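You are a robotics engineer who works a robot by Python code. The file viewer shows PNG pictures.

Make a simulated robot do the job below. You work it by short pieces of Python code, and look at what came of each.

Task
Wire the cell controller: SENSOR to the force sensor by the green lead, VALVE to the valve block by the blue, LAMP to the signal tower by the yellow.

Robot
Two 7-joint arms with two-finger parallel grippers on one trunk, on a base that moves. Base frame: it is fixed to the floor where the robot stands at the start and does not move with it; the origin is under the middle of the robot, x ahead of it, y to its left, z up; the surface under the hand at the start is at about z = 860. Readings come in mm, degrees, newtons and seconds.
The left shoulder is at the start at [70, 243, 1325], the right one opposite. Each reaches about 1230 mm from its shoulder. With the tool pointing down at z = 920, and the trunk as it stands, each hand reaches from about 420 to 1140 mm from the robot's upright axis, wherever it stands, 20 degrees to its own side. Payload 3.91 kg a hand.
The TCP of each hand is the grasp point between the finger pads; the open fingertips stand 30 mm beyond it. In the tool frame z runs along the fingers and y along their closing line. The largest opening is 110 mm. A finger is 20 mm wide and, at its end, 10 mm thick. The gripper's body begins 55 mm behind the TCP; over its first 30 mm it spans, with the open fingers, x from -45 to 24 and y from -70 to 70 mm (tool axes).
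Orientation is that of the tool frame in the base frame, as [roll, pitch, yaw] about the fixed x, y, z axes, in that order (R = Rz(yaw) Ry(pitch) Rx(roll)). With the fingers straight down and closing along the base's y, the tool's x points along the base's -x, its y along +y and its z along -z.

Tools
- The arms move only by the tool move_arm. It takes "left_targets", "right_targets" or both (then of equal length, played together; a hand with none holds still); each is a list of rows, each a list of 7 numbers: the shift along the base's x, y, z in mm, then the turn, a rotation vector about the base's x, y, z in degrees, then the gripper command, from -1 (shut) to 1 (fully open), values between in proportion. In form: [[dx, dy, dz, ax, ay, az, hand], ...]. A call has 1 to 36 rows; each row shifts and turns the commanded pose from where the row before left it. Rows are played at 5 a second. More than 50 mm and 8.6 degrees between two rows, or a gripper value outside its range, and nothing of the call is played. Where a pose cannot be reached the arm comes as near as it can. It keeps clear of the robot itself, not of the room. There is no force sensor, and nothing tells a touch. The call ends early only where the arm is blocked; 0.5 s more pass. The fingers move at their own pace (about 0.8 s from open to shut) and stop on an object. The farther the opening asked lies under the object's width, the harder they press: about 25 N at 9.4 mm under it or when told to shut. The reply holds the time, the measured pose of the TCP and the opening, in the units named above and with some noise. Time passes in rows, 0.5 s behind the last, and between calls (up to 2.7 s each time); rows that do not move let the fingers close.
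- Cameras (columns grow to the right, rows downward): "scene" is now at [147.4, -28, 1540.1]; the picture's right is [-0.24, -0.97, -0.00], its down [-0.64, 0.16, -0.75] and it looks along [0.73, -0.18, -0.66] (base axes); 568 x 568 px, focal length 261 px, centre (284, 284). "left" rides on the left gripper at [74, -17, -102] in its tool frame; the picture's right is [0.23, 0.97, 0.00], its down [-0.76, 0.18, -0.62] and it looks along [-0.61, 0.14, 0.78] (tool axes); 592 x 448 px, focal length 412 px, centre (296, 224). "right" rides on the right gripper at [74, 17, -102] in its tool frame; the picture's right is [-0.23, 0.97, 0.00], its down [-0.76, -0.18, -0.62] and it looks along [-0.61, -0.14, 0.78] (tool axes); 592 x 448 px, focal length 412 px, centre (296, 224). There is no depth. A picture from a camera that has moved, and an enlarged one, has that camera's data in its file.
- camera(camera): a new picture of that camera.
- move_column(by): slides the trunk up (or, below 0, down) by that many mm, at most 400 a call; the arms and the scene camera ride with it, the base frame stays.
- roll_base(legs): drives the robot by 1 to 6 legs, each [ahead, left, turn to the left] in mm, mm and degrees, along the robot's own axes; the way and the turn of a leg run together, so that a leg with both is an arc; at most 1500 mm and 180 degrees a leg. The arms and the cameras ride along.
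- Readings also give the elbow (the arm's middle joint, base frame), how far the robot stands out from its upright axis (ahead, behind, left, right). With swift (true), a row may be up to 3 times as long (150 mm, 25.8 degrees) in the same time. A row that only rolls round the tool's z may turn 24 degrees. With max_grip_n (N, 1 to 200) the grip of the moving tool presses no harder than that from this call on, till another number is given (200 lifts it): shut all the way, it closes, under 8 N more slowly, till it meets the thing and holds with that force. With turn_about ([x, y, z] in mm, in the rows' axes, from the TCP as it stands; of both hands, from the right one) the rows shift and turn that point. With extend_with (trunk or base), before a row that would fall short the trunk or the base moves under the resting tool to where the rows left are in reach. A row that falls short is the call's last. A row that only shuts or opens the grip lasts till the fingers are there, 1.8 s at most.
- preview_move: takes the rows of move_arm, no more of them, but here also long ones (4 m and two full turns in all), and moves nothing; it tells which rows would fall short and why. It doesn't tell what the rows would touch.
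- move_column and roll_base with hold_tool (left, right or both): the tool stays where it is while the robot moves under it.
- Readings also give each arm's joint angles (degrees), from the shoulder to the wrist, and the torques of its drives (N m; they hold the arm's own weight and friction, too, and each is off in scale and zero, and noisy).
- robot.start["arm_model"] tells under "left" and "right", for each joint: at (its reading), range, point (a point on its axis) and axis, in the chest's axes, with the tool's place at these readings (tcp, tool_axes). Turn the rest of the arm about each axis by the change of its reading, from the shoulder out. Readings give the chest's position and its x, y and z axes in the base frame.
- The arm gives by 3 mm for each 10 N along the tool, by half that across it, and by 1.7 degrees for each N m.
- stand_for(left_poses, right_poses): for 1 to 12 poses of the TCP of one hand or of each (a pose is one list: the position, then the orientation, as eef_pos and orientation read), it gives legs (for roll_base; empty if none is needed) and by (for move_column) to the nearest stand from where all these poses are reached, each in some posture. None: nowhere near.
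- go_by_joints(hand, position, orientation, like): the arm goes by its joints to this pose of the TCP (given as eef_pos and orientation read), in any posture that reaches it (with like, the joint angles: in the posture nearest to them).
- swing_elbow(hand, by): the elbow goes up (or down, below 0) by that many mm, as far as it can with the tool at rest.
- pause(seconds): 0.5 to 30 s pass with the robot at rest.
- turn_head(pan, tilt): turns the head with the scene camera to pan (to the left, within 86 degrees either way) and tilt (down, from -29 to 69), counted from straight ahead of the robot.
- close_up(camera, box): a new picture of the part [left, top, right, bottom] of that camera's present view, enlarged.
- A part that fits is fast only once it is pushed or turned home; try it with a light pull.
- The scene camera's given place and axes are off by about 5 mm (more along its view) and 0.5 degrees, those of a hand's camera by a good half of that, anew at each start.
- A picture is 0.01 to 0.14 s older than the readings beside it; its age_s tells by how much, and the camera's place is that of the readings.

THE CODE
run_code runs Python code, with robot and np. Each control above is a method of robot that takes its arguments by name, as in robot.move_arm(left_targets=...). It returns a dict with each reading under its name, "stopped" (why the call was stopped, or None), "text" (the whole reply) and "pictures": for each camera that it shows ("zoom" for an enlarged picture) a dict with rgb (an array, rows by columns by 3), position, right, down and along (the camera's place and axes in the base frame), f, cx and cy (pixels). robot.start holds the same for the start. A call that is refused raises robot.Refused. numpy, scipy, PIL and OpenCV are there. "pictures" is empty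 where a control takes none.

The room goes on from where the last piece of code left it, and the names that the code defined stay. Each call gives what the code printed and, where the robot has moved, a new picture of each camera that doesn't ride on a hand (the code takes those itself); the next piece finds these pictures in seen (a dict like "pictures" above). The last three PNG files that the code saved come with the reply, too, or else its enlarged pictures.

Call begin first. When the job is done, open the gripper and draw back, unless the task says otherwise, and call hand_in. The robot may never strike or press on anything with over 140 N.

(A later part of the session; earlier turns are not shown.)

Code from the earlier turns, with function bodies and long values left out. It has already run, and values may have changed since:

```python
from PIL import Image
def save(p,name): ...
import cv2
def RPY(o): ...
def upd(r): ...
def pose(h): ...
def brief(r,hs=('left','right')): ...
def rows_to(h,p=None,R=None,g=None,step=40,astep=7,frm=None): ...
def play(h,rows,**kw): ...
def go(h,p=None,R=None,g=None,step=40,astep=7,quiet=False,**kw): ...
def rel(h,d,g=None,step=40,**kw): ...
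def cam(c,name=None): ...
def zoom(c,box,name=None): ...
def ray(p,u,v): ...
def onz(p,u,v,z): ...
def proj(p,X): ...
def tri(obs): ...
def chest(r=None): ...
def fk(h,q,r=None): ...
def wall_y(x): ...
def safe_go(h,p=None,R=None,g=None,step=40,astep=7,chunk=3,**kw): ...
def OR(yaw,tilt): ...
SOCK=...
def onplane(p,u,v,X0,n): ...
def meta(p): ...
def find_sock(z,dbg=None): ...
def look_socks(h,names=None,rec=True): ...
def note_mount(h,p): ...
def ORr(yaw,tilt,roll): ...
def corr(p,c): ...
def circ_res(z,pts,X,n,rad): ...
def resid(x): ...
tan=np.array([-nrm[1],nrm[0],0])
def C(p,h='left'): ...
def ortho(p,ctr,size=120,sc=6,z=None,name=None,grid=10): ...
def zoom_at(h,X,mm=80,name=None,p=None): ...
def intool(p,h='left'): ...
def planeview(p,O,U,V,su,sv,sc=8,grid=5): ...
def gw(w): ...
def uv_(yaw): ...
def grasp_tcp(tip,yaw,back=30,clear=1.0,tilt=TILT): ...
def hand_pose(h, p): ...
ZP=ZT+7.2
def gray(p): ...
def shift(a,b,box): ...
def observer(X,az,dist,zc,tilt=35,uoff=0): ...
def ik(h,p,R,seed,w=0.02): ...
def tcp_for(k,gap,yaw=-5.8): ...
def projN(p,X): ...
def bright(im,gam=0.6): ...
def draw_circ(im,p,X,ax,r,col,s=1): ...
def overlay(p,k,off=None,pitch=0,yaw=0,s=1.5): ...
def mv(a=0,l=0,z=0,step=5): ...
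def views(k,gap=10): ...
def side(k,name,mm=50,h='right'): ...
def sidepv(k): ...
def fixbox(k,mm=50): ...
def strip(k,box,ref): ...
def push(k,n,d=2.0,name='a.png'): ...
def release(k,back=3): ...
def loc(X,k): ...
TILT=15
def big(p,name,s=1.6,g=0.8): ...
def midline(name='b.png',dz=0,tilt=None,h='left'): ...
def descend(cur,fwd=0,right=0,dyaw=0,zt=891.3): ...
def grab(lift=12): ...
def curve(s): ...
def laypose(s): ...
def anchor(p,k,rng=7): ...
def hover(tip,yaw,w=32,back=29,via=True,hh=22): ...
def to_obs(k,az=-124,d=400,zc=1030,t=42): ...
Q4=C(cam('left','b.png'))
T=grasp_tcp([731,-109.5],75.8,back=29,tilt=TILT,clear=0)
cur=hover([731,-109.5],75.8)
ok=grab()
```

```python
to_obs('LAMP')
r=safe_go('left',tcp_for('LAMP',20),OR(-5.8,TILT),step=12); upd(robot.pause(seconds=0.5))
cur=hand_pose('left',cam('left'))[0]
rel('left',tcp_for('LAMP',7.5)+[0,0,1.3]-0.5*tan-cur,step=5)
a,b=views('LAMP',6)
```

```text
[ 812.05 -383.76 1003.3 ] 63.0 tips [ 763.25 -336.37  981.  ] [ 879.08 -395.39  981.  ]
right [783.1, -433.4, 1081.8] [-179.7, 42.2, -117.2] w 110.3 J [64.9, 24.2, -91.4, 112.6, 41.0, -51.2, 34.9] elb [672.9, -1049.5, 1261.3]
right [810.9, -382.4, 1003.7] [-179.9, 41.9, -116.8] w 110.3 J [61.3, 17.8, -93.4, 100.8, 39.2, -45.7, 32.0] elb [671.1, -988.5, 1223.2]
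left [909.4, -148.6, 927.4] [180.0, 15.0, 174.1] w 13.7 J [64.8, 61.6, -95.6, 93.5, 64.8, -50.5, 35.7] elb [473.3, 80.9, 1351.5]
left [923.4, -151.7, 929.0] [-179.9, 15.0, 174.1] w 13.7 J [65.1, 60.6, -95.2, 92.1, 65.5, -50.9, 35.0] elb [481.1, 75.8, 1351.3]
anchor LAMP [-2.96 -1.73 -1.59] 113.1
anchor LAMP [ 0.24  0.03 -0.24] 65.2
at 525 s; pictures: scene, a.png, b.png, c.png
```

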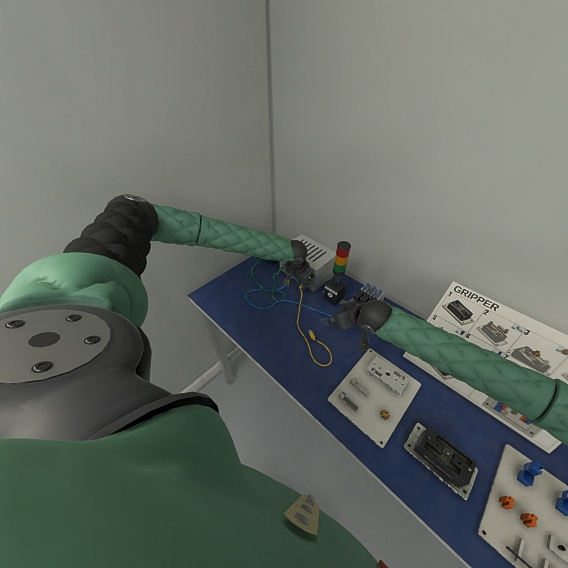

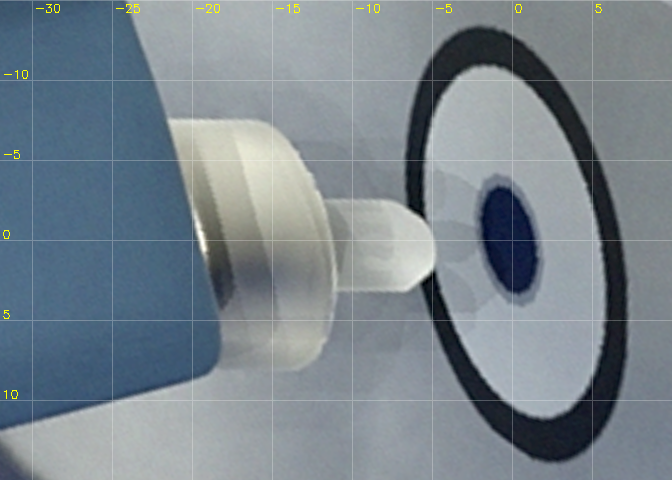

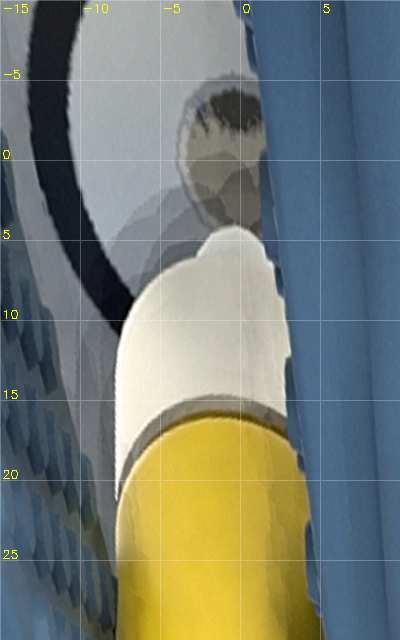

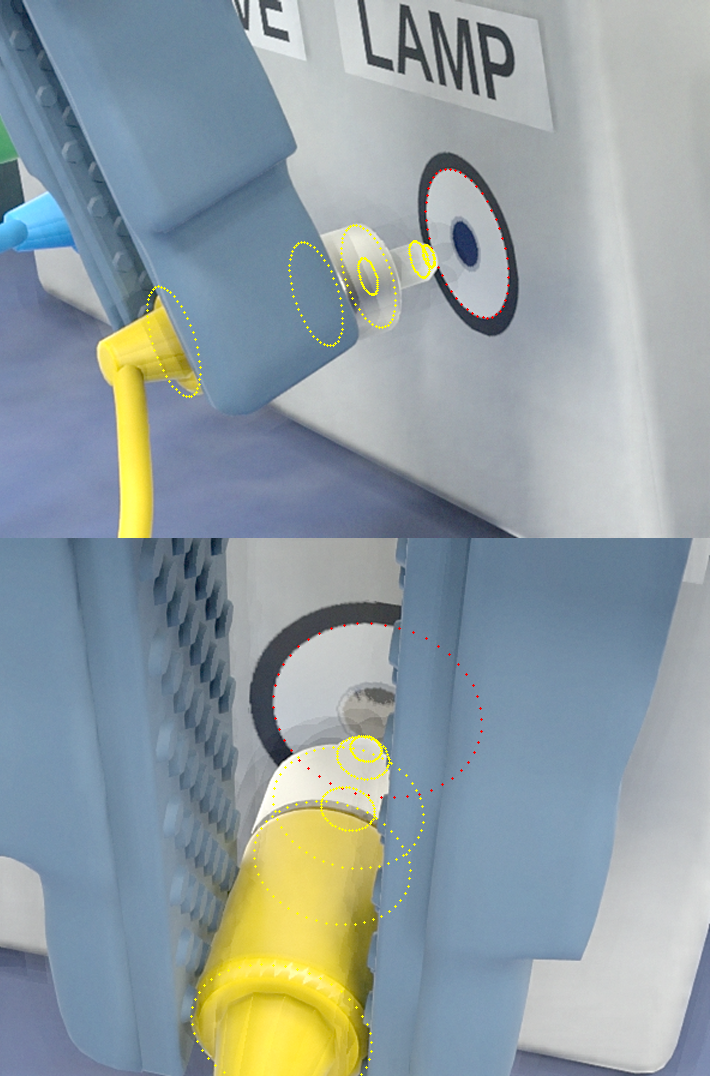

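```python
mv(4.3,-0.3,0.45,step=2); push('LAMP',8,d=2.0)
```

```text
left [927.3, -150.3, 928.4] [-179.9, 15.0, 174.1] w 13.7 J [65.1, 60.2, -95.1, 91.5, 65.8, -50.9, 34.6] elb [481.4, 74.8, 1349.6]
anchor LAMP [-2.92 -1.61 -1.59] 107.3
0 [927.4, -151.5, 929.6] [180.0, 15.0, 174.0] [42.62, 11.06, 16.65, -0.57, -0.61, 0.11, 0.46] 13.7
1 [927.9, -151.5, 929.2] [180.0, 14.9, 174.0] [43.3, 10.16, 16.95, -2.31, -0.49, 0.46, 0.27] 13.7
2 [930.4, -152.7, 929.3] [-179.9, 14.8, 173.7] [45.72, 10.93, 18.6, -2.97, -1.65, 0.44, 0.42] 13.7
3 [931.1, -152.9, 929.6] [180.0, 14.7, 173.8] [46.72, 11.35, 18.74, -3.32, -1.74, 0.63, 0.34] 13.7
4 [932.9, -152.0, 930.5] [-179.9, 14.6, 173.8] [47.45, 9.71, 19.62, -3.25, -2.13, 1.15, 0.37] 13.7
5 [935.7, -152.4, 929.3] [-179.9, 14.6, 174.0] [47.23, 10.05, 19.39, -1.12, -1.75, 1.13, 0.19] 13.7
6 [937.5, -153.0, 928.9] [-179.9, 14.6, 174.0] [47.41, 8.63, 20.08, -1.12, -1.72, 1.58, 0.12] 13.7
7 [937.5, -153.0, 928.9] [-179.9, 14.5, 174.0] [49.41, 7.15, 20.44, -4.56, -2.61, 2.36, 0.27] 13.7
at 531 s; pictures: scene, a.png
```

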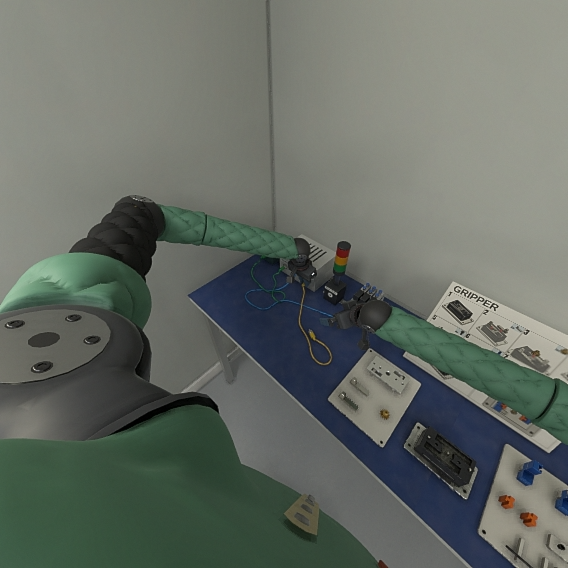

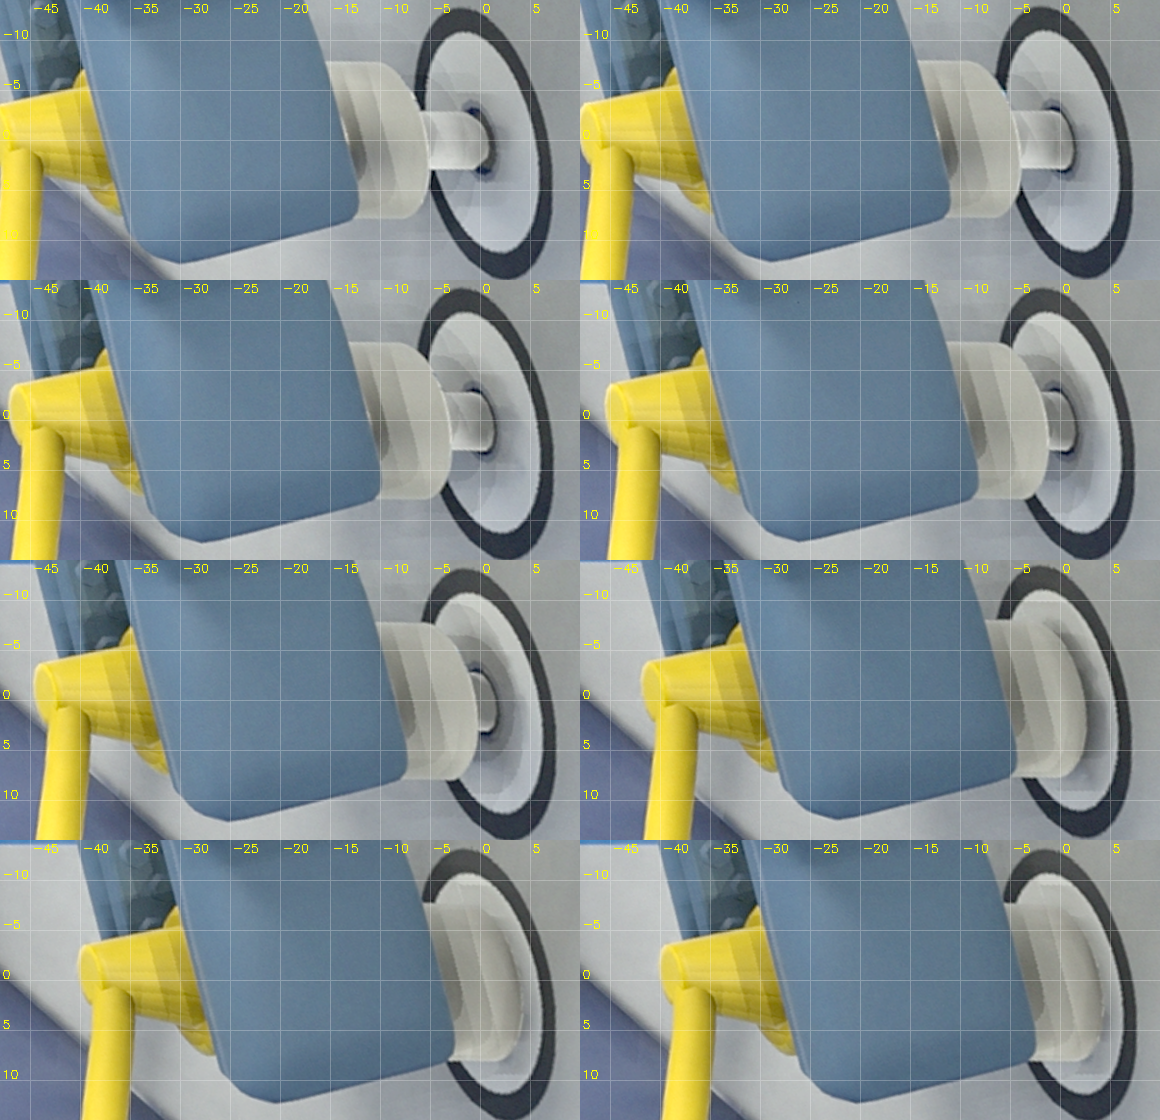

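```python
mv(1.0,0,0); push('LAMP',4,d=-2.25)
```

```text
left [937.6, -153.0, 928.8] [-179.8, 14.3, 173.8] w 13.7 J [65.2, 58.9, -94.6, 89.3, 67.6, -51.6, 32.6] elb [490.9, 67.9, 1346.2]
anchor LAMP [-4.01 -0.75 -1.47] 89.9
0 [937.7, -153.0, 928.7] [-179.9, 14.4, 173.9] [48.5, 7.58, 21.12, -3.88, -2.3, 2.0, 0.15] 13.7
1 [937.6, -153.0, 928.6] [179.9, 14.7, 173.9] [46.65, 10.63, 18.77, -1.56, -1.07, 0.85, 0.2] 13.7
2 [937.5, -153.0, 928.4] [179.9, 14.8, 173.9] [44.0, 10.68, 18.1, -0.17, -1.02, 0.39, 0.37] 13.7
3 [937.2, -153.6, 928.0] [-179.9, 15.2, 173.8] [37.53, 13.18, 14.13, 0.74, 0.29, -1.27, 0.24] 13.7
at 534 s; pictures: scene, a.png
```

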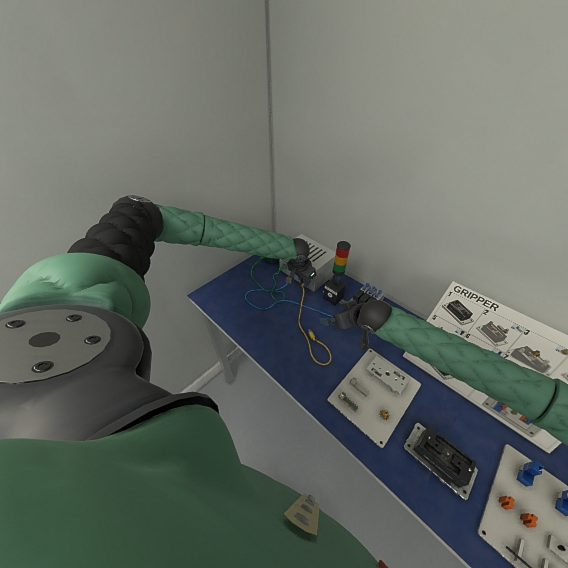

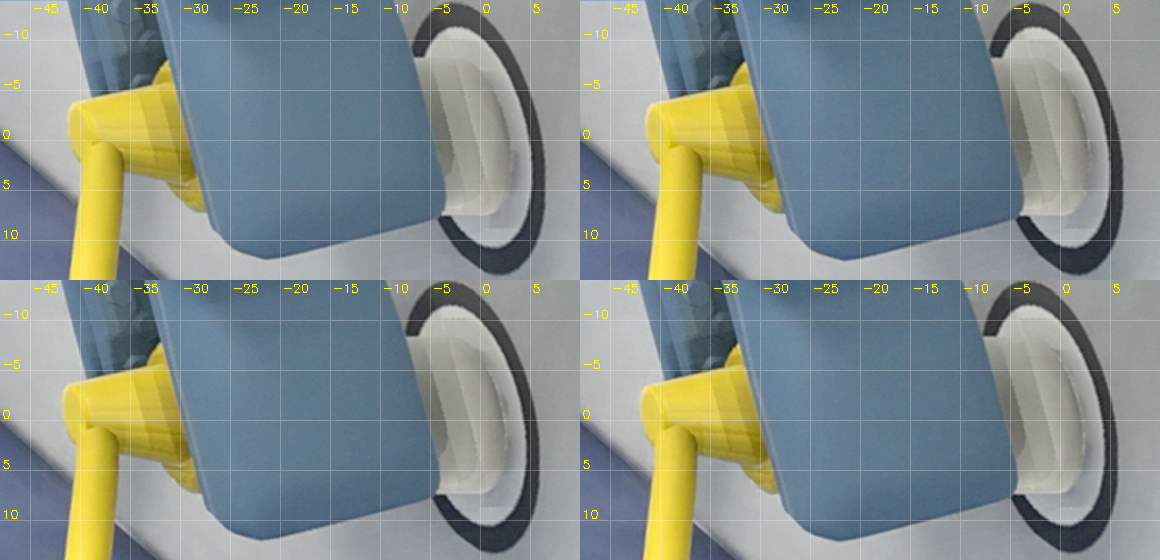

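```python
release('LAMP')
r=safe_go('right',[770,-470,1090],None,chunk=10)
r=safe_go('right',[730,-660,1120],None,chunk=10)
r=safe_go('left',[840,-180,1030],None,chunk=10)
r=safe_go('left',[745,-305,1020],OR(0,-20),g=1,chunk=10); upd(robot.pause(seconds=0.5))
Q5=C(cam('left','b.png'))
ortho(zoom_at('left',[765,-305,ZP],140),[765,-305],size=140,sc=5,name='c.png');
```

```text
left [937.3, -153.6, 928.2] [-179.9, 14.8, 173.9] w 13.7 J [64.9, 59.2, -94.3, 89.8, 66.8, -51.3, 33.1] elb [486.8, 70.3, 1346.5]
left [937.3, -153.6, 928.1] [-180.0, 14.9, 173.9] w 13.7 J [64.9, 59.3, -94.2, 90.0, 66.6, -51.3, 33.3] elb [490.5, 70.6, 1345.5]
left [919.0, -150.3, 997.8] [180.0, 14.5, 173.7] w 37.5 J [68.6, 63.7, -93.2, 97.0, 68.0, -56.5, 34.0] elb [465.9, 93.5, 1374.9]
[920.7, -150.4, 998.3] [180.0, 14.5, 173.7] [39.68, 9.31, 17.03, 0.89, -0.2, 0.09, 0.28] 37.5
right [770.3, -473.5, 1089.8] [-179.8, 41.9, -116.8] w 110.3 J [65.1, 28.6, -91.4, 116.8, 41.9, -51.1, 34.0] elb [656.0, -1090.1, 1269.1]
right [731.1, -658.4, 1119.9] [-179.9, 41.9, -116.8] w 110.3 J [67.6, 50.8, -93.4, 130.1, 47.8, -44.2, 26.2] elb [555.0, -1256.6, 1337.2]
left [840.9, -181.1, 1030.3] [179.8, 15.0, 173.9] w 37.5 J [68.3, 69.5, -93.4, 110.0, 63.1, -59.0, 42.1] elb [418.5, 117.2, 1397.8]
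left [744.1, -303.5, 1019.9] [-179.8, -20.2, -180.0] w 109.9 J [69.8, 58.5, -96.2, 110.8, 87.6, -83.9, 52.5] elb [508.1, 66.5, 1366.9]
at 545 s; pictures: scene, a.png, b.png, c.png
```

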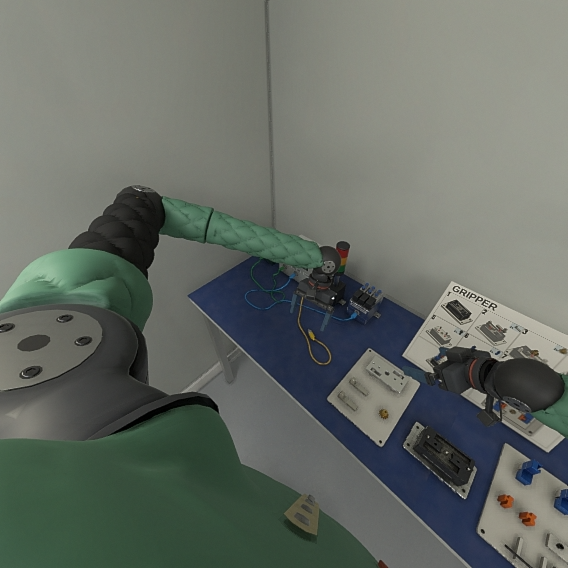

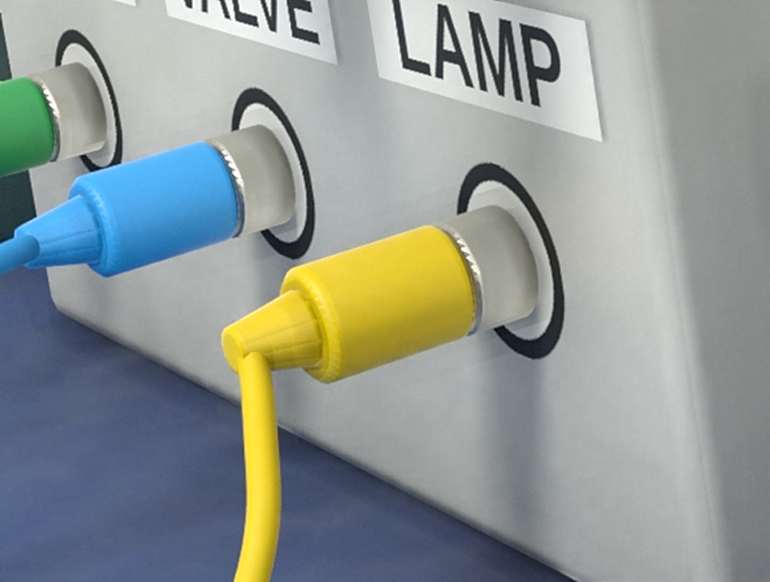

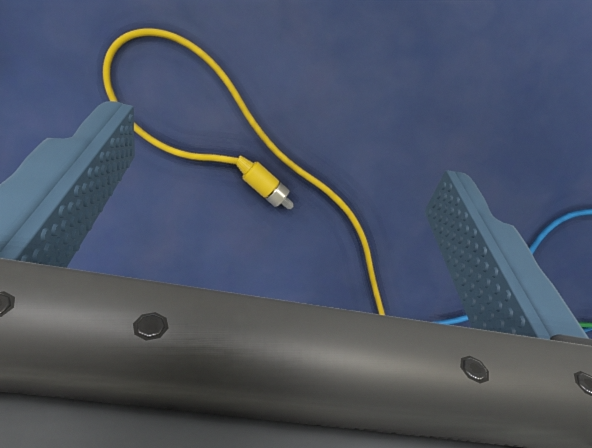

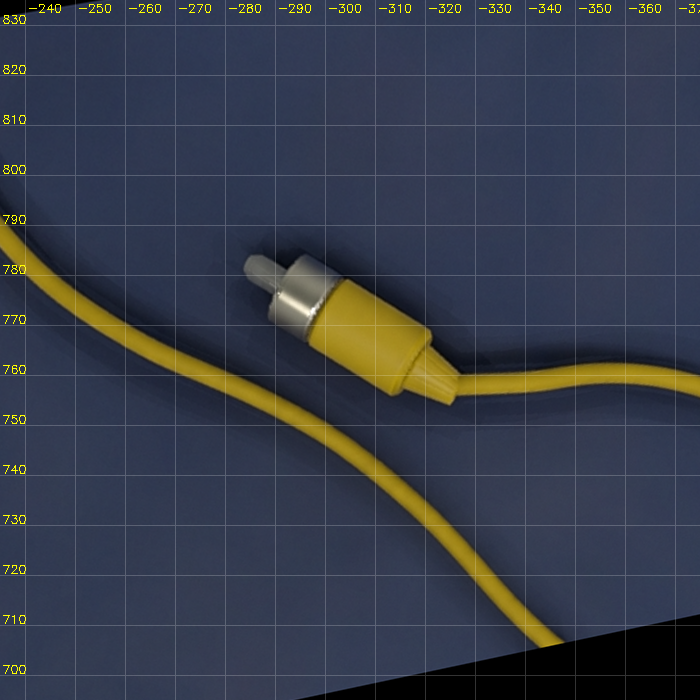

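```python
u=uv_(58.8); lf=uv_(58.8+90)
gp=np.array([782.3,-284.3,892.0])+0*u-2.5*lf
r=safe_go('left',gp+[0,0,80],OR(58.8,0),g=gw(18),chunk=10)
r=safe_go('left',gp+[0,0,22],OR(58.8,0),step=15); upd(robot.pause(seconds=0.5))
p=cam('left','c.png'); cur=hand_pose('left',p)[0]; print(cur,gp)
midline(dz=cur[2]-891,tilt=0)
```

```text
left [783.0, -286.2, 972.0] [-179.8, -0.1, -121.1] w 17.6 J [65.0, 60.5, -94.6, 111.5, 67.5, -70.2, 114.3] elb [480.1, 79.0, 1347.6]
left [786.0, -284.7, 913.8] [179.5, -0.1, -121.1] w 17.6 J [61.6, 57.8, -95.9, 106.6, 65.1, -66.7, 113.8] elb [488.9, 62.2, 1321.3]
[ 785.65 -284.32  913.92] [ 784.44 -285.6   892.  ]
at 550 s; pictures: scene, c.png, b.png
```

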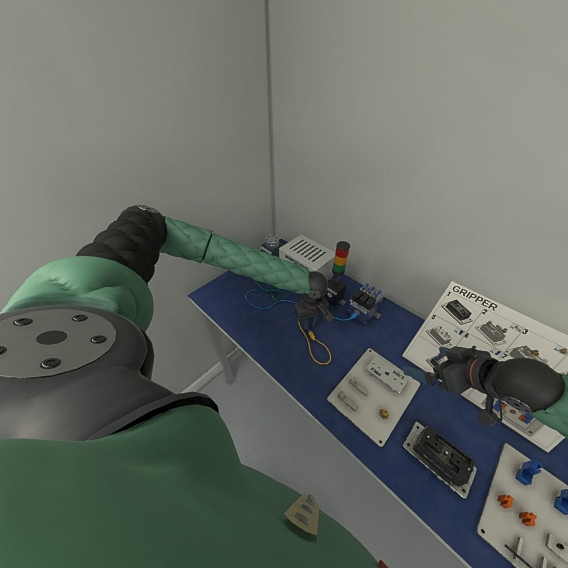

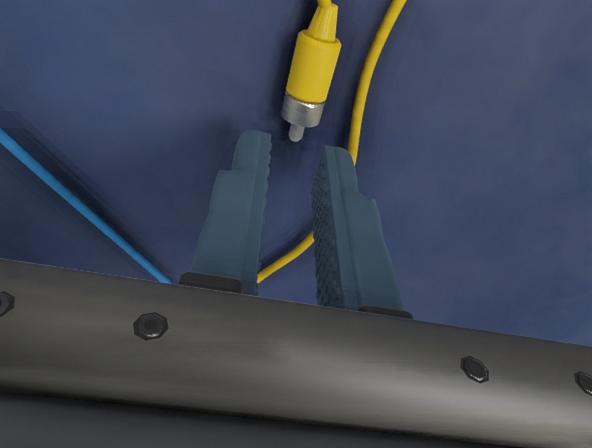

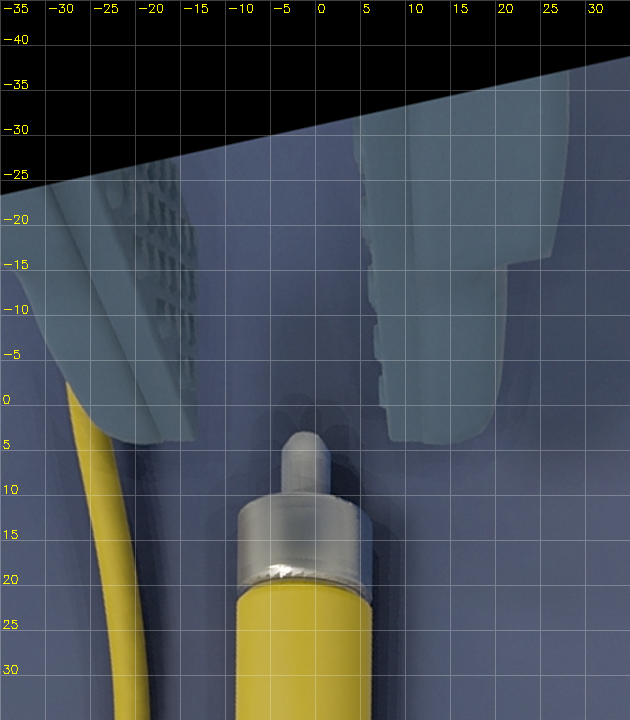

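```python
descend(cur,fwd=0.5,right=0.3,zt=891.6)
play('left',[[0,0,0,0,0,0,gw(w)] for w in (26,34,42,50,58,66,72,72)])
cam('left','a.png')
rel('left',[0,0,40],g=gw(60),step=10)
cur=hover([782.3,-284.3],58.8,w=26,back=31)
```

```text
left [785.3, -285.3, 894.6] [179.5, -0.1, -121.1] w 17.6 J [60.3, 57.1, -96.0, 105.1, 64.4, -65.5, 113.6] elb [489.0, 56.4, 1313.8]
left [786.3, -286.0, 891.3] [179.5, -0.1, -121.1] w 17.6 J [60.0, 56.8, -96.0, 104.7, 64.2, -65.3, 113.6] elb [492.9, 57.2, 1312.2]
at [ 786.4  -285.7   891.34]
left [786.0, -286.4, 931.8] [179.7, 0.2, -121.1] w 60.2 J [62.3, 58.6, -95.3, 108.1, 65.4, -68.0, 114.1] elb [487.7, 67.1, 1329.5]
T [ 762.86 -316.4   892.37]
left [763.2, -315.4, 1001.4] [179.9, 15.0, -121.1] w 26.4 J [66.6, 57.6, -96.9, 119.3, 52.3, -82.5, 127.7] elb [503.5, 60.7, 1347.3]
left [762.1, -317.1, 915.0] [179.9, 15.1, -121.2] w 26.4 J [62.1, 54.3, -100.0, 112.9, 47.3, -76.7, 129.0] elb [512.9, 43.2, 1314.7]
[ 762.67 -316.31  914.95]
at 559 s; pictures: scene, a.png, c.png, b.png
```

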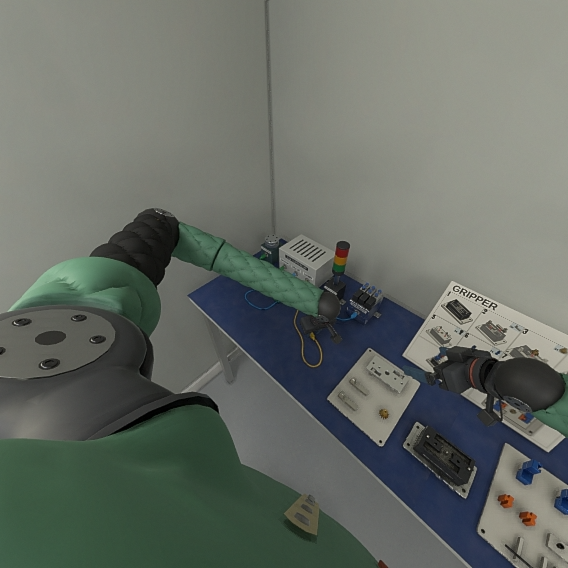

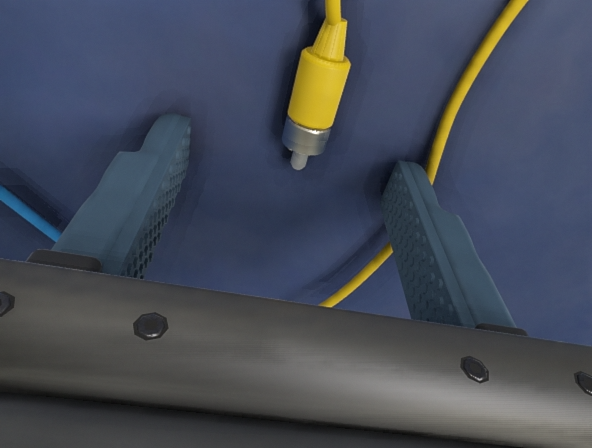

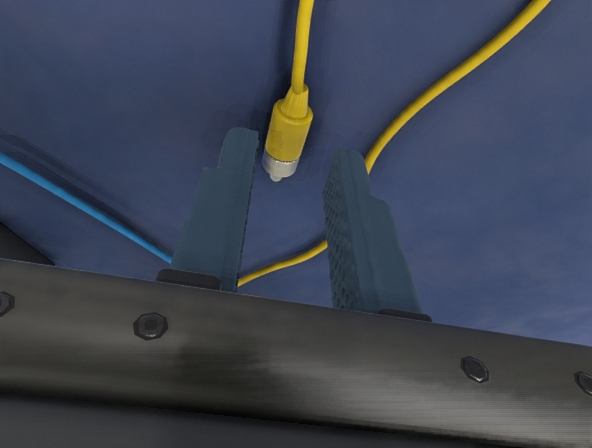

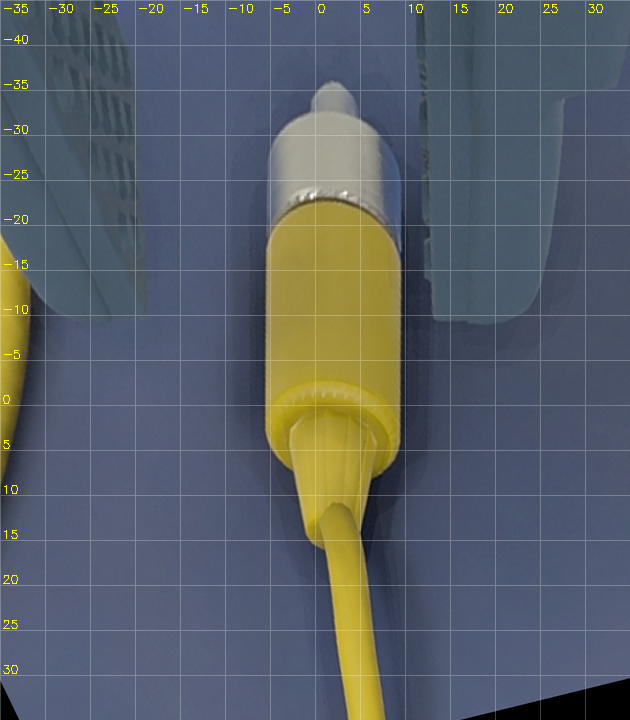

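```python
descend(cur,fwd=0,right=1.8)
ok=grab()
if ok:
    r=safe_go('left',[775,-305,955],OR(40,TILT),step=12,astep=5,chunk=10)
    r=safe_go('left',[830,-270,955],OR(-5.8,TILT),step=12,astep=5,chunk=15)
    r=safe_go('left',tcp_for('TOWER',45),OR(-5.8,TILT),step=10,astep=5,chunk=15)
    big(zoom('scene',[205,225,385,405]),'b.png',1.5)
```

```text
left [762.6, -318.5, 895.0] [179.9, 15.1, -121.2] w 26.4 J [60.7, 53.3, -100.0, 111.1, 46.3, -75.7, 129.0] elb [516.5, 39.4, 1299.0]
left [763.6, -318.1, 891.6] [179.9, 15.1, -121.2] w 26.4 J [60.5, 53.3, -100.0, 110.9, 46.1, -75.4, 129.0] elb [516.1, 35.9, 1300.1]
at [ 763.46 -317.78  891.94]
left [763.9, -317.9, 891.4] [179.8, 14.8, -121.6] w 13.8 J [60.4, 53.3, -99.9, 110.7, 46.4, -75.3, 128.5] elb [516.1, 35.9, 1300.1]
left [763.2, -317.0, 903.5] [179.9, 14.7, -121.6] w 13.8 J [60.9, 53.8, -99.4, 111.8, 46.9, -76.1, 128.3] elb [515.5, 38.8, 1300.8]
w 13.8
left [775.2, -305.6, 954.3] [179.8, 15.1, -139.6] w 13.8 J [65.9, 57.6, -100.8, 115.7, 47.8, -73.1, 110.0] elb [502.2, 63.3, 1338.6]
left [830.7, -270.4, 956.1] [-179.4, 15.0, 174.0] w 13.8 J [72.6, 60.6, -106.8, 109.5, 55.4, -53.7, 56.4] elb [490.8, 74.3, 1380.4]
left [873.5, -261.5, 926.1] [179.7, 15.2, 174.3] w 13.8 J [71.9, 56.8, -107.2, 102.1, 56.8, -51.4, 54.2] elb [516.7, 54.8, 1364.2]
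at 572 s; pictures: scene, a.png, b.png
```

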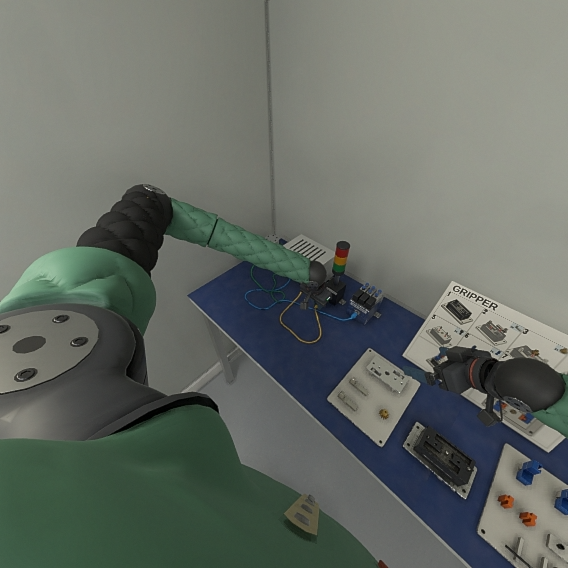

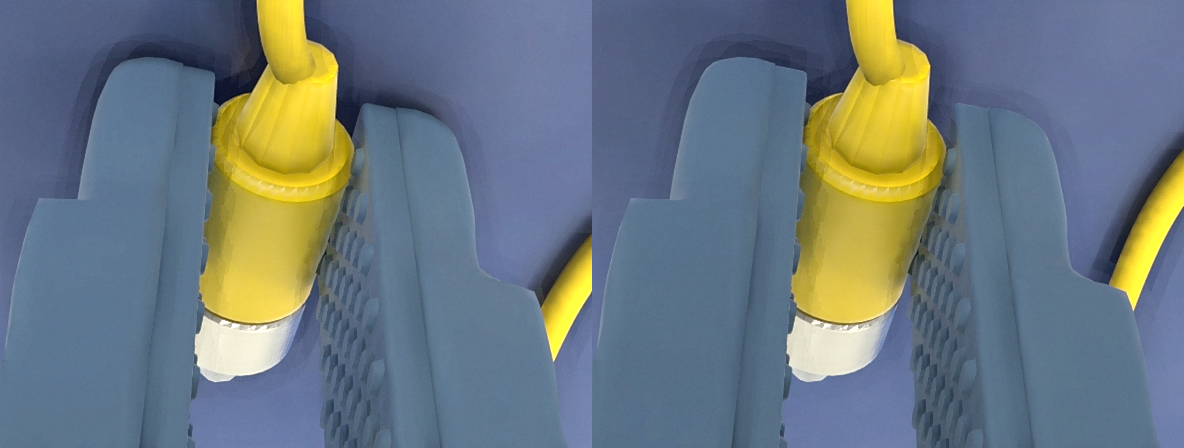

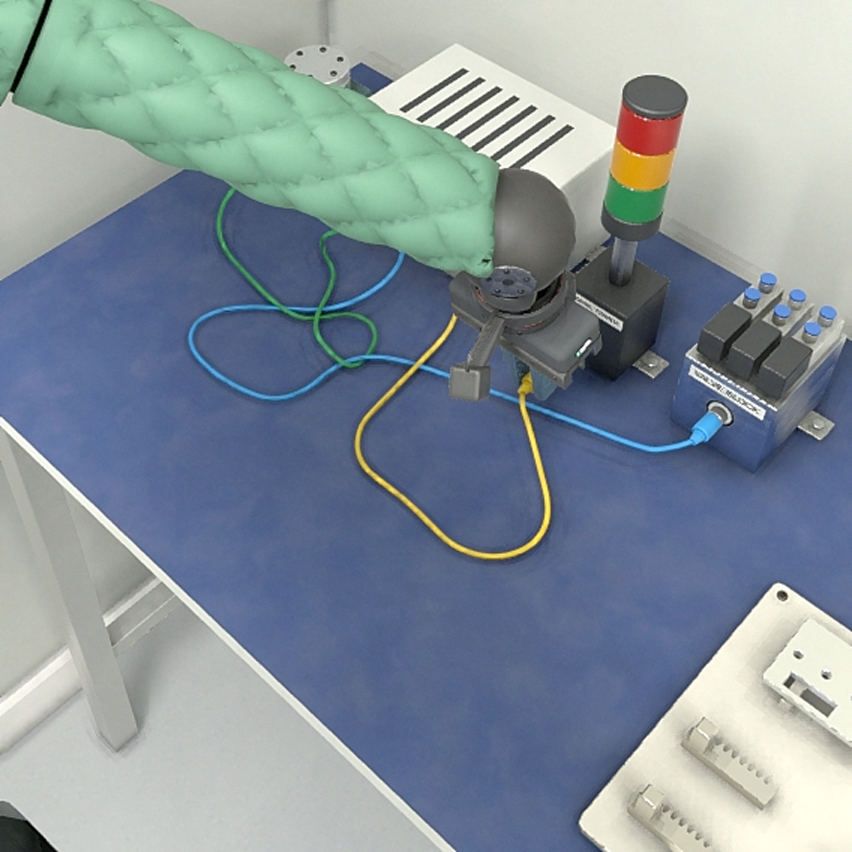

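```python
to_obs('TOWER')
r=safe_go('left',tcp_for('TOWER',20),OR(-5.8,TILT),step=12); upd(robot.pause(seconds=0.5))
cur=hand_pose('left',cam('left'))[0]
rel('left',tcp_for('TOWER',8.5)+[0,0,2]-0.5*tan-cur,step=5)
a,b=views('TOWER',6)
z=zoom_at('right',SOCK['TOWER']+[-10,0,80],200); Image.fromarray(cv2.resize(bright(z['rgb'],0.8),None,fx=1.5,fy=1.5,interpolation=cv2.INTER_CUBIC)[::-1,::-1]).save('c.png')
```

```text
[ 800.35 -500.32 1003.3 ] 63.0 tips [ 751.55 -452.92  981.  ] [ 867.38 -511.94  981.  ]
right [769.4, -548.9, 1084.7] [179.3, 42.0, -117.1] w 110.3 J [65.3, 37.0, -92.2, 120.3, 44.4, -46.9, 30.1] elb [623.2, -1153.7, 1284.0]
right [802.7, -501.2, 1003.2] [179.9, 41.9, -117.4] w 110.3 J [60.9, 30.1, -93.6, 109.4, 40.2, -43.2, 29.2] elb [633.6, -1100.3, 1239.3]
left [896.9, -266.2, 926.5] [179.8, 15.0, 174.0] w 13.8 J [72.1, 55.0, -106.4, 99.2, 59.0, -51.5, 51.9] elb [529.6, 43.0, 1362.6]
left [909.3, -267.1, 929.1] [179.8, 15.0, 174.0] w 13.8 J [72.3, 54.1, -105.9, 97.9, 60.0, -51.7, 51.0] elb [539.3, 42.5, 1361.4]
anchor TOWER [-3.33  0.11 -1.73] 111.4
anchor TOWER [-0.55  0.52 -0.33] 68.7
at 577 s; pictures: scene, a.png, b.png, c.png
```

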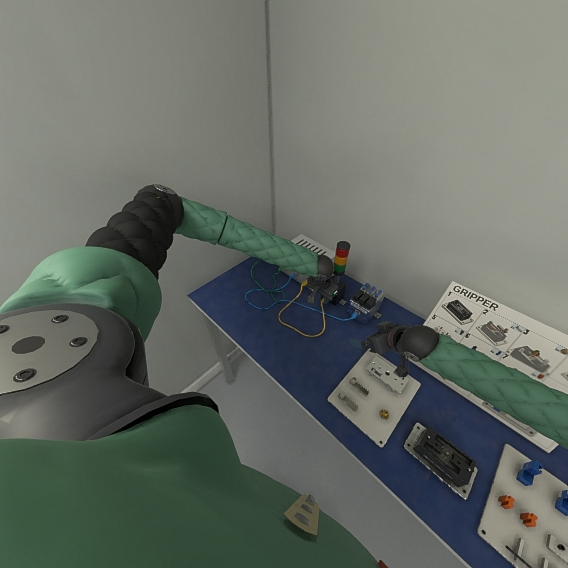

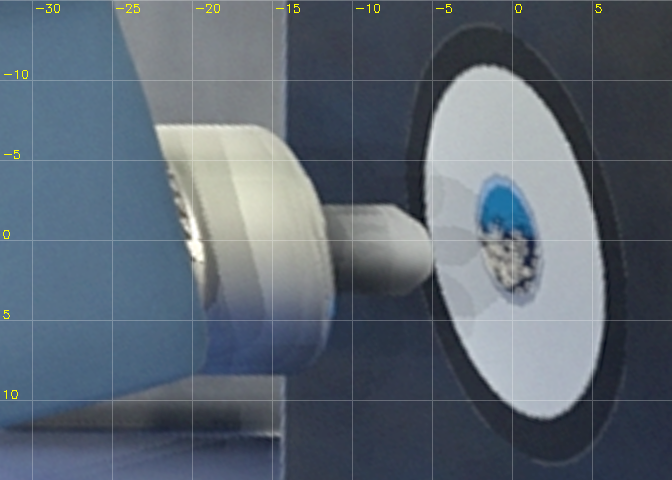

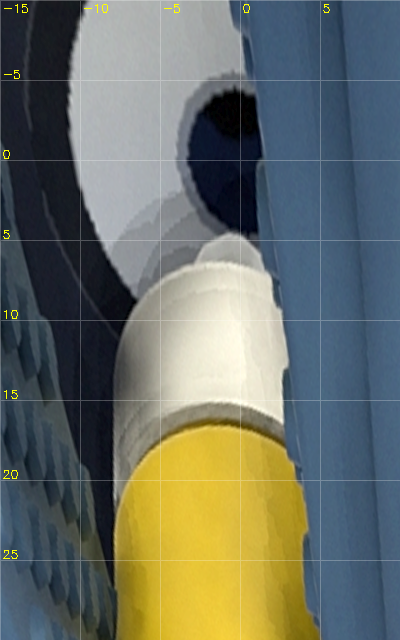

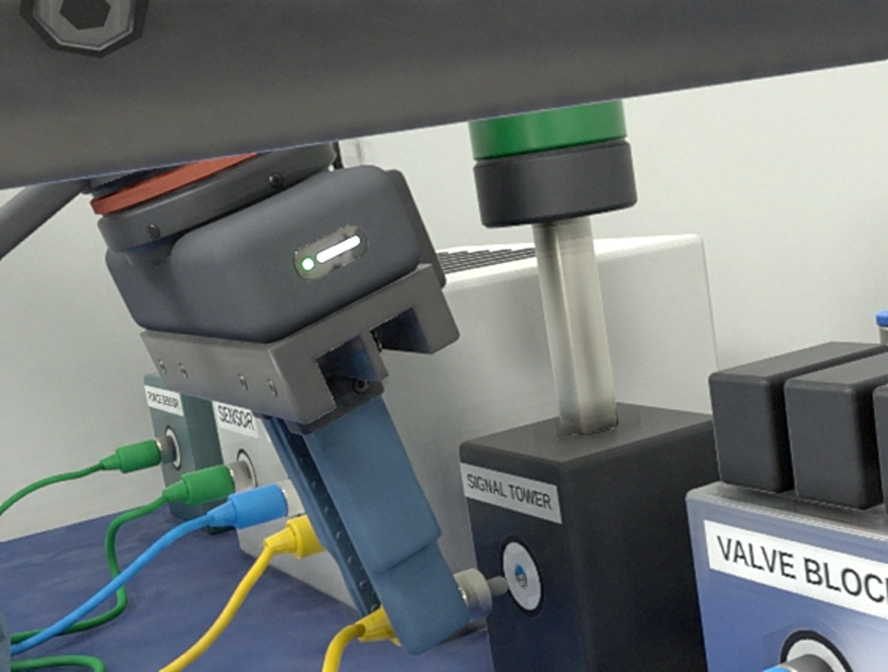

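```python
mv(4.4,-0.45,0.8,step=2); push('TOWER',8,d=2.0)
z=zoom_at('right',SOCK['TOWER']+[-10,0,80],200); Image.fromarray(cv2.resize(bright(z['rgb'],0.8),None,fx=1.5,fy=1.5,interpolation=cv2.INTER_CUBIC)[::-1,::-1]).save('c.png')
```

```text
left [913.3, -267.6, 929.2] [179.8, 15.0, 174.0] w 13.8 J [72.4, 53.9, -105.7, 97.4, 60.4, -51.7, 50.6] elb [540.6, 40.5, 1362.6]
anchor TOWER [-3.19  0.15 -1.75] 109.8
0 [915.2, -269.0, 930.0] [179.8, 15.0, 173.9] [45.18, 4.36, 17.56, 0.17, -0.22, 0.16, 0.29] 13.8
1 [915.5, -268.3, 929.5] [179.9, 14.9, 173.9] [48.46, 3.2, 16.33, 0.14, -0.59, 0.27, 0.19] 13.8
2 [917.2, -268.9, 929.4] [179.9, 14.7, 174.0] [48.57, 4.5, 18.59, 0.06, -0.87, 0.53, 0.21] 13.8
3 [919.2, -268.5, 930.2] [179.8, 14.6, 174.0] [48.93, 4.11, 18.83, -1.14, -1.52, 0.85, 0.4] 13.8
4 [920.1, -268.6, 928.8] [179.9, 14.5, 174.0] [50.92, 4.7, 20.57, -1.93, -2.06, 1.36, 0.29] 13.8
5 [921.1, -270.4, 930.6] [179.9, 14.6, 174.0] [50.68, 4.61, 19.77, -1.27, -1.75, 1.1, 0.34] 13.8
6 [923.5, -269.6, 929.9] [179.9, 14.6, 174.0] [51.18, 4.03, 19.37, -2.65, -1.91, 1.22, 0.16] 13.8
7 [923.6, -269.6, 930.0] [179.9, 14.4, 174.0] [53.14, 3.11, 21.8, -2.78, -2.35, 1.53, 0.3] 13.8
at 584 s; pictures: scene, a.png, c.png
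```

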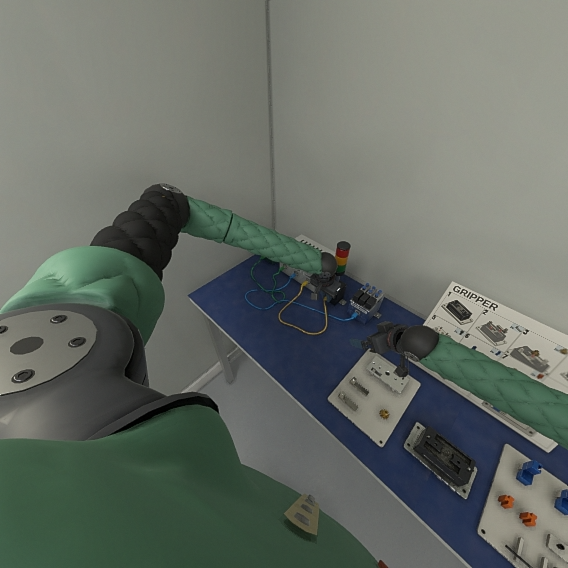

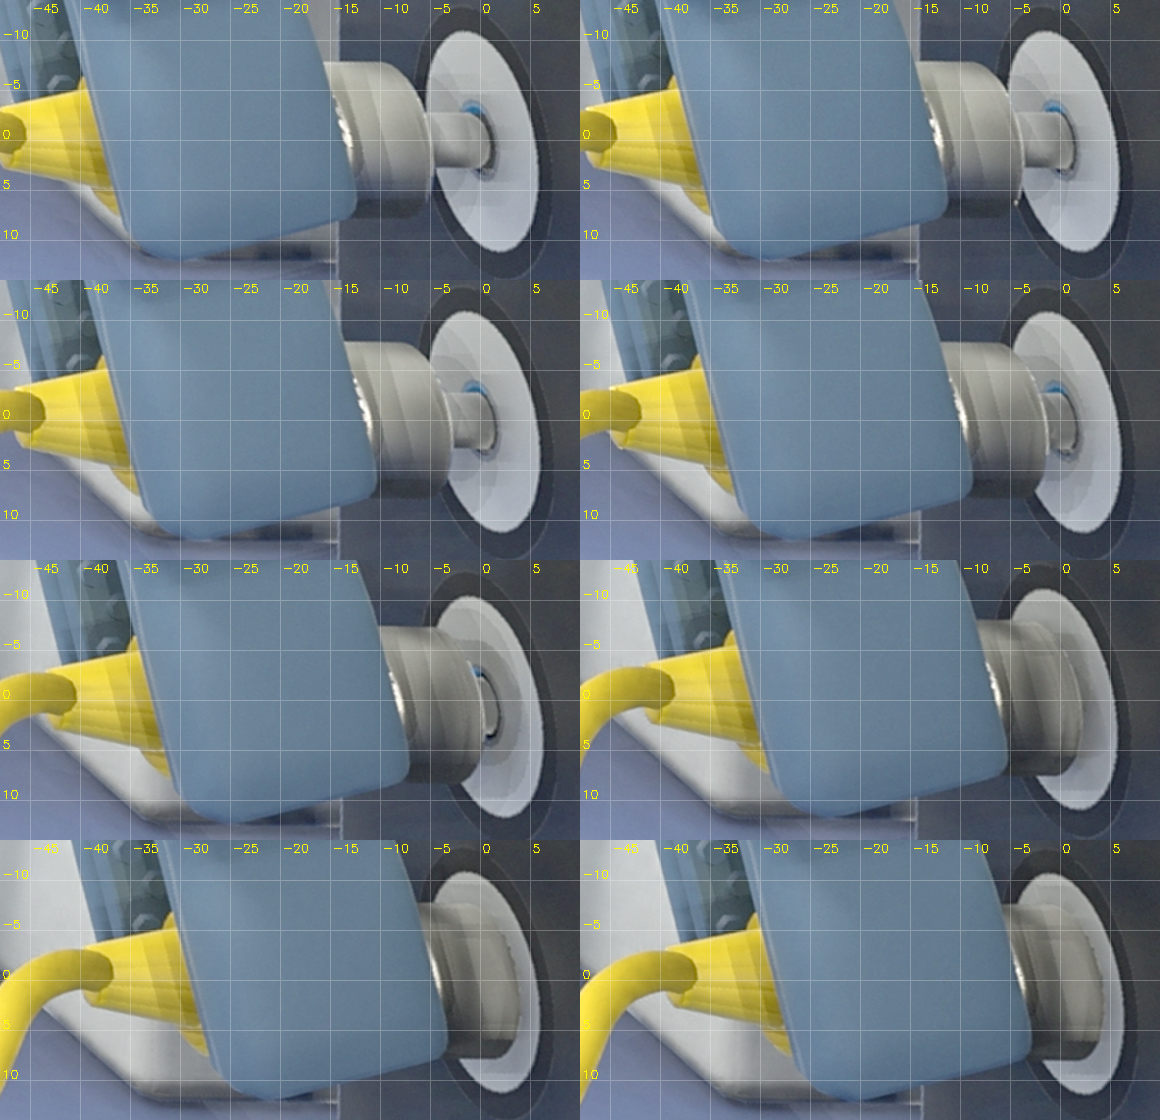

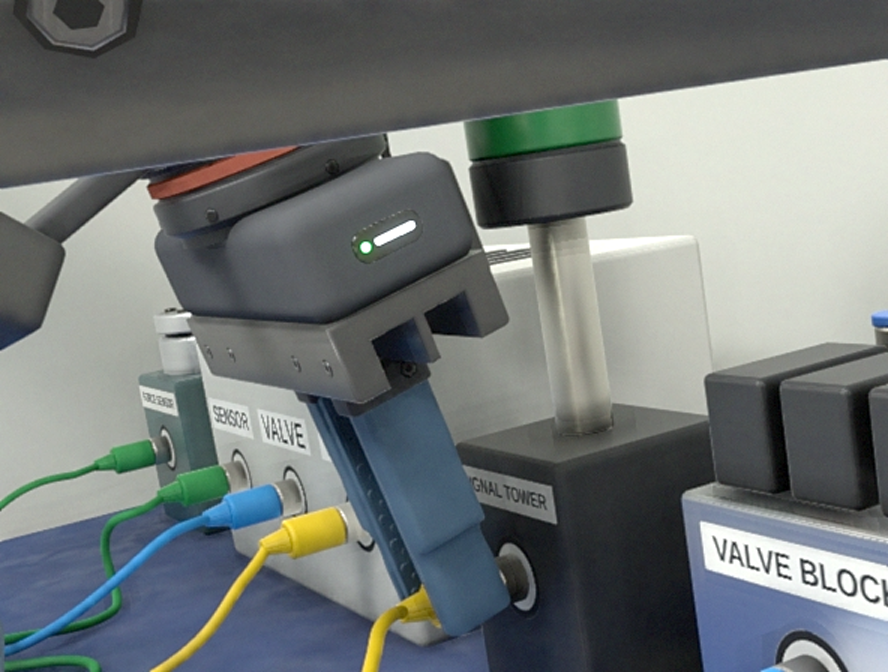

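```python
mv(0.8,0,0); push('TOWER',4,d=-2.2)
```

```text
left [923.6, -269.6, 930.0] [179.9, 14.4, 174.0] w 13.8 J [73.0, 52.6, -106.2, 95.3, 62.5, -51.7, 49.0] elb [549.3, 32.8, 1365.3]
anchor TOWER [-2.04  0.58 -1.62] 91.1
0 [923.6, -269.6, 929.9] [179.9, 14.5, 174.0] [52.81, 3.33, 19.71, -2.69, -2.11, 1.36, 0.19] 13.8
1 [923.5, -269.6, 929.8] [179.9, 14.6, 174.0] [49.34, 5.6, 18.94, -2.21, -1.65, 0.93, 0.18] 13.8
2 [923.4, -269.6, 929.7] [179.9, 14.9, 174.0] [45.48, 4.95, 18.4, 0.66, -0.25, 0.29, 0.22] 13.8
3 [923.2, -269.5, 929.5] [179.9, 15.3, 174.1] [44.43, 6.87, 15.38, 2.43, 0.92, -0.68, 0.27] 13.8
at 587 s; pictures: scene, a.png
```

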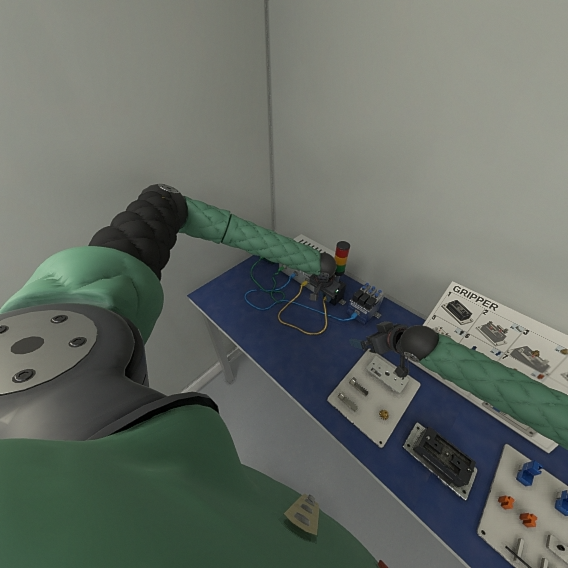

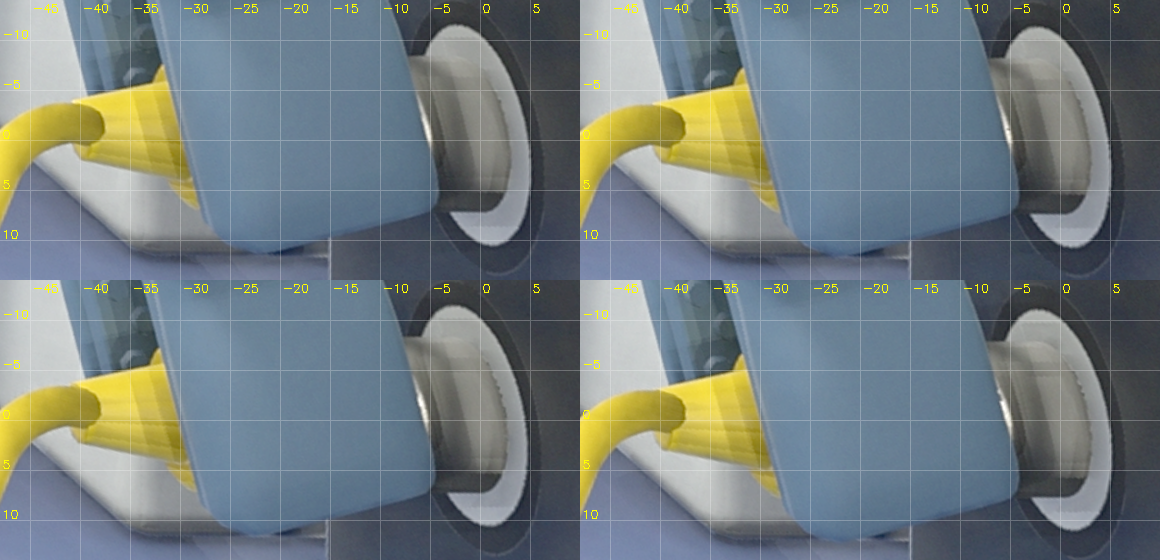

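```python
mv(5,0,0,step=2); mv(-3,0,0,step=2)
play('left',[[0,0,0,0,0,0,gw(20)],[0,0,0,0,0,0,gw(34)],[0,0,0,0,0,0,gw(38)]])
mv(-9,0,22,step=8); mv(-50,0,60,step=15)
r=safe_go('left',[740,-130,1130],None,g=1,chunk=10); upd(robot.pause(seconds=5))
z=zoom('right',[150,60,450,287]); Image.fromarray(cv2.resize(bright(z['rgb'],0.8),None,fx=2,fy=2,interpolation=cv2.INTER_CUBIC)[::-1,::-1]).save('a.png')
side('TOWER','b.png')
big(zoom('scene',[205,225,415,435]),'c.png',1.7)
```

```text
left [923.3, -269.5, 929.7] [179.9, 14.9, 174.1] w 13.8 J [72.7, 52.9, -105.9, 95.9, 61.5, -51.4, 49.7] elb [547.8, 35.2, 1367.7]
left [923.3, -269.5, 929.7] [179.9, 14.9, 174.1] w 13.8 J [72.7, 52.9, -105.9, 95.9, 61.5, -51.5, 49.7] elb [545.7, 37.2, 1366.8]
left [914.2, -268.3, 951.2] [-179.9, 15.1, 174.0] w 38.4 J [73.6, 54.7, -105.1, 98.9, 61.6, -53.1, 50.0] elb [536.6, 45.2, 1371.6]
left [865.1, -263.8, 1013.5] [-179.9, 15.1, 174.1] w 38.4 J [76.7, 60.8, -104.7, 109.1, 61.0, -57.6, 52.5] elb [497.3, 79.9, 1401.5]
left [737.8, -128.2, 1128.2] [-179.9, 15.2, 174.1] w 109.7 J [81.6, 84.8, -101.3, 124.1, 67.9, -62.0, 39.0] elb [293.6, 161.1, 1459.1]
[738.0, -128.5, 1128.6] [-179.9, 15.1, 174.1] [22.96, 2.2, 15.91, 0.77, -0.16, 0.18, 0.2] 109.7
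at 600 s; pictures: scene, a.png, b.png, c.png
```

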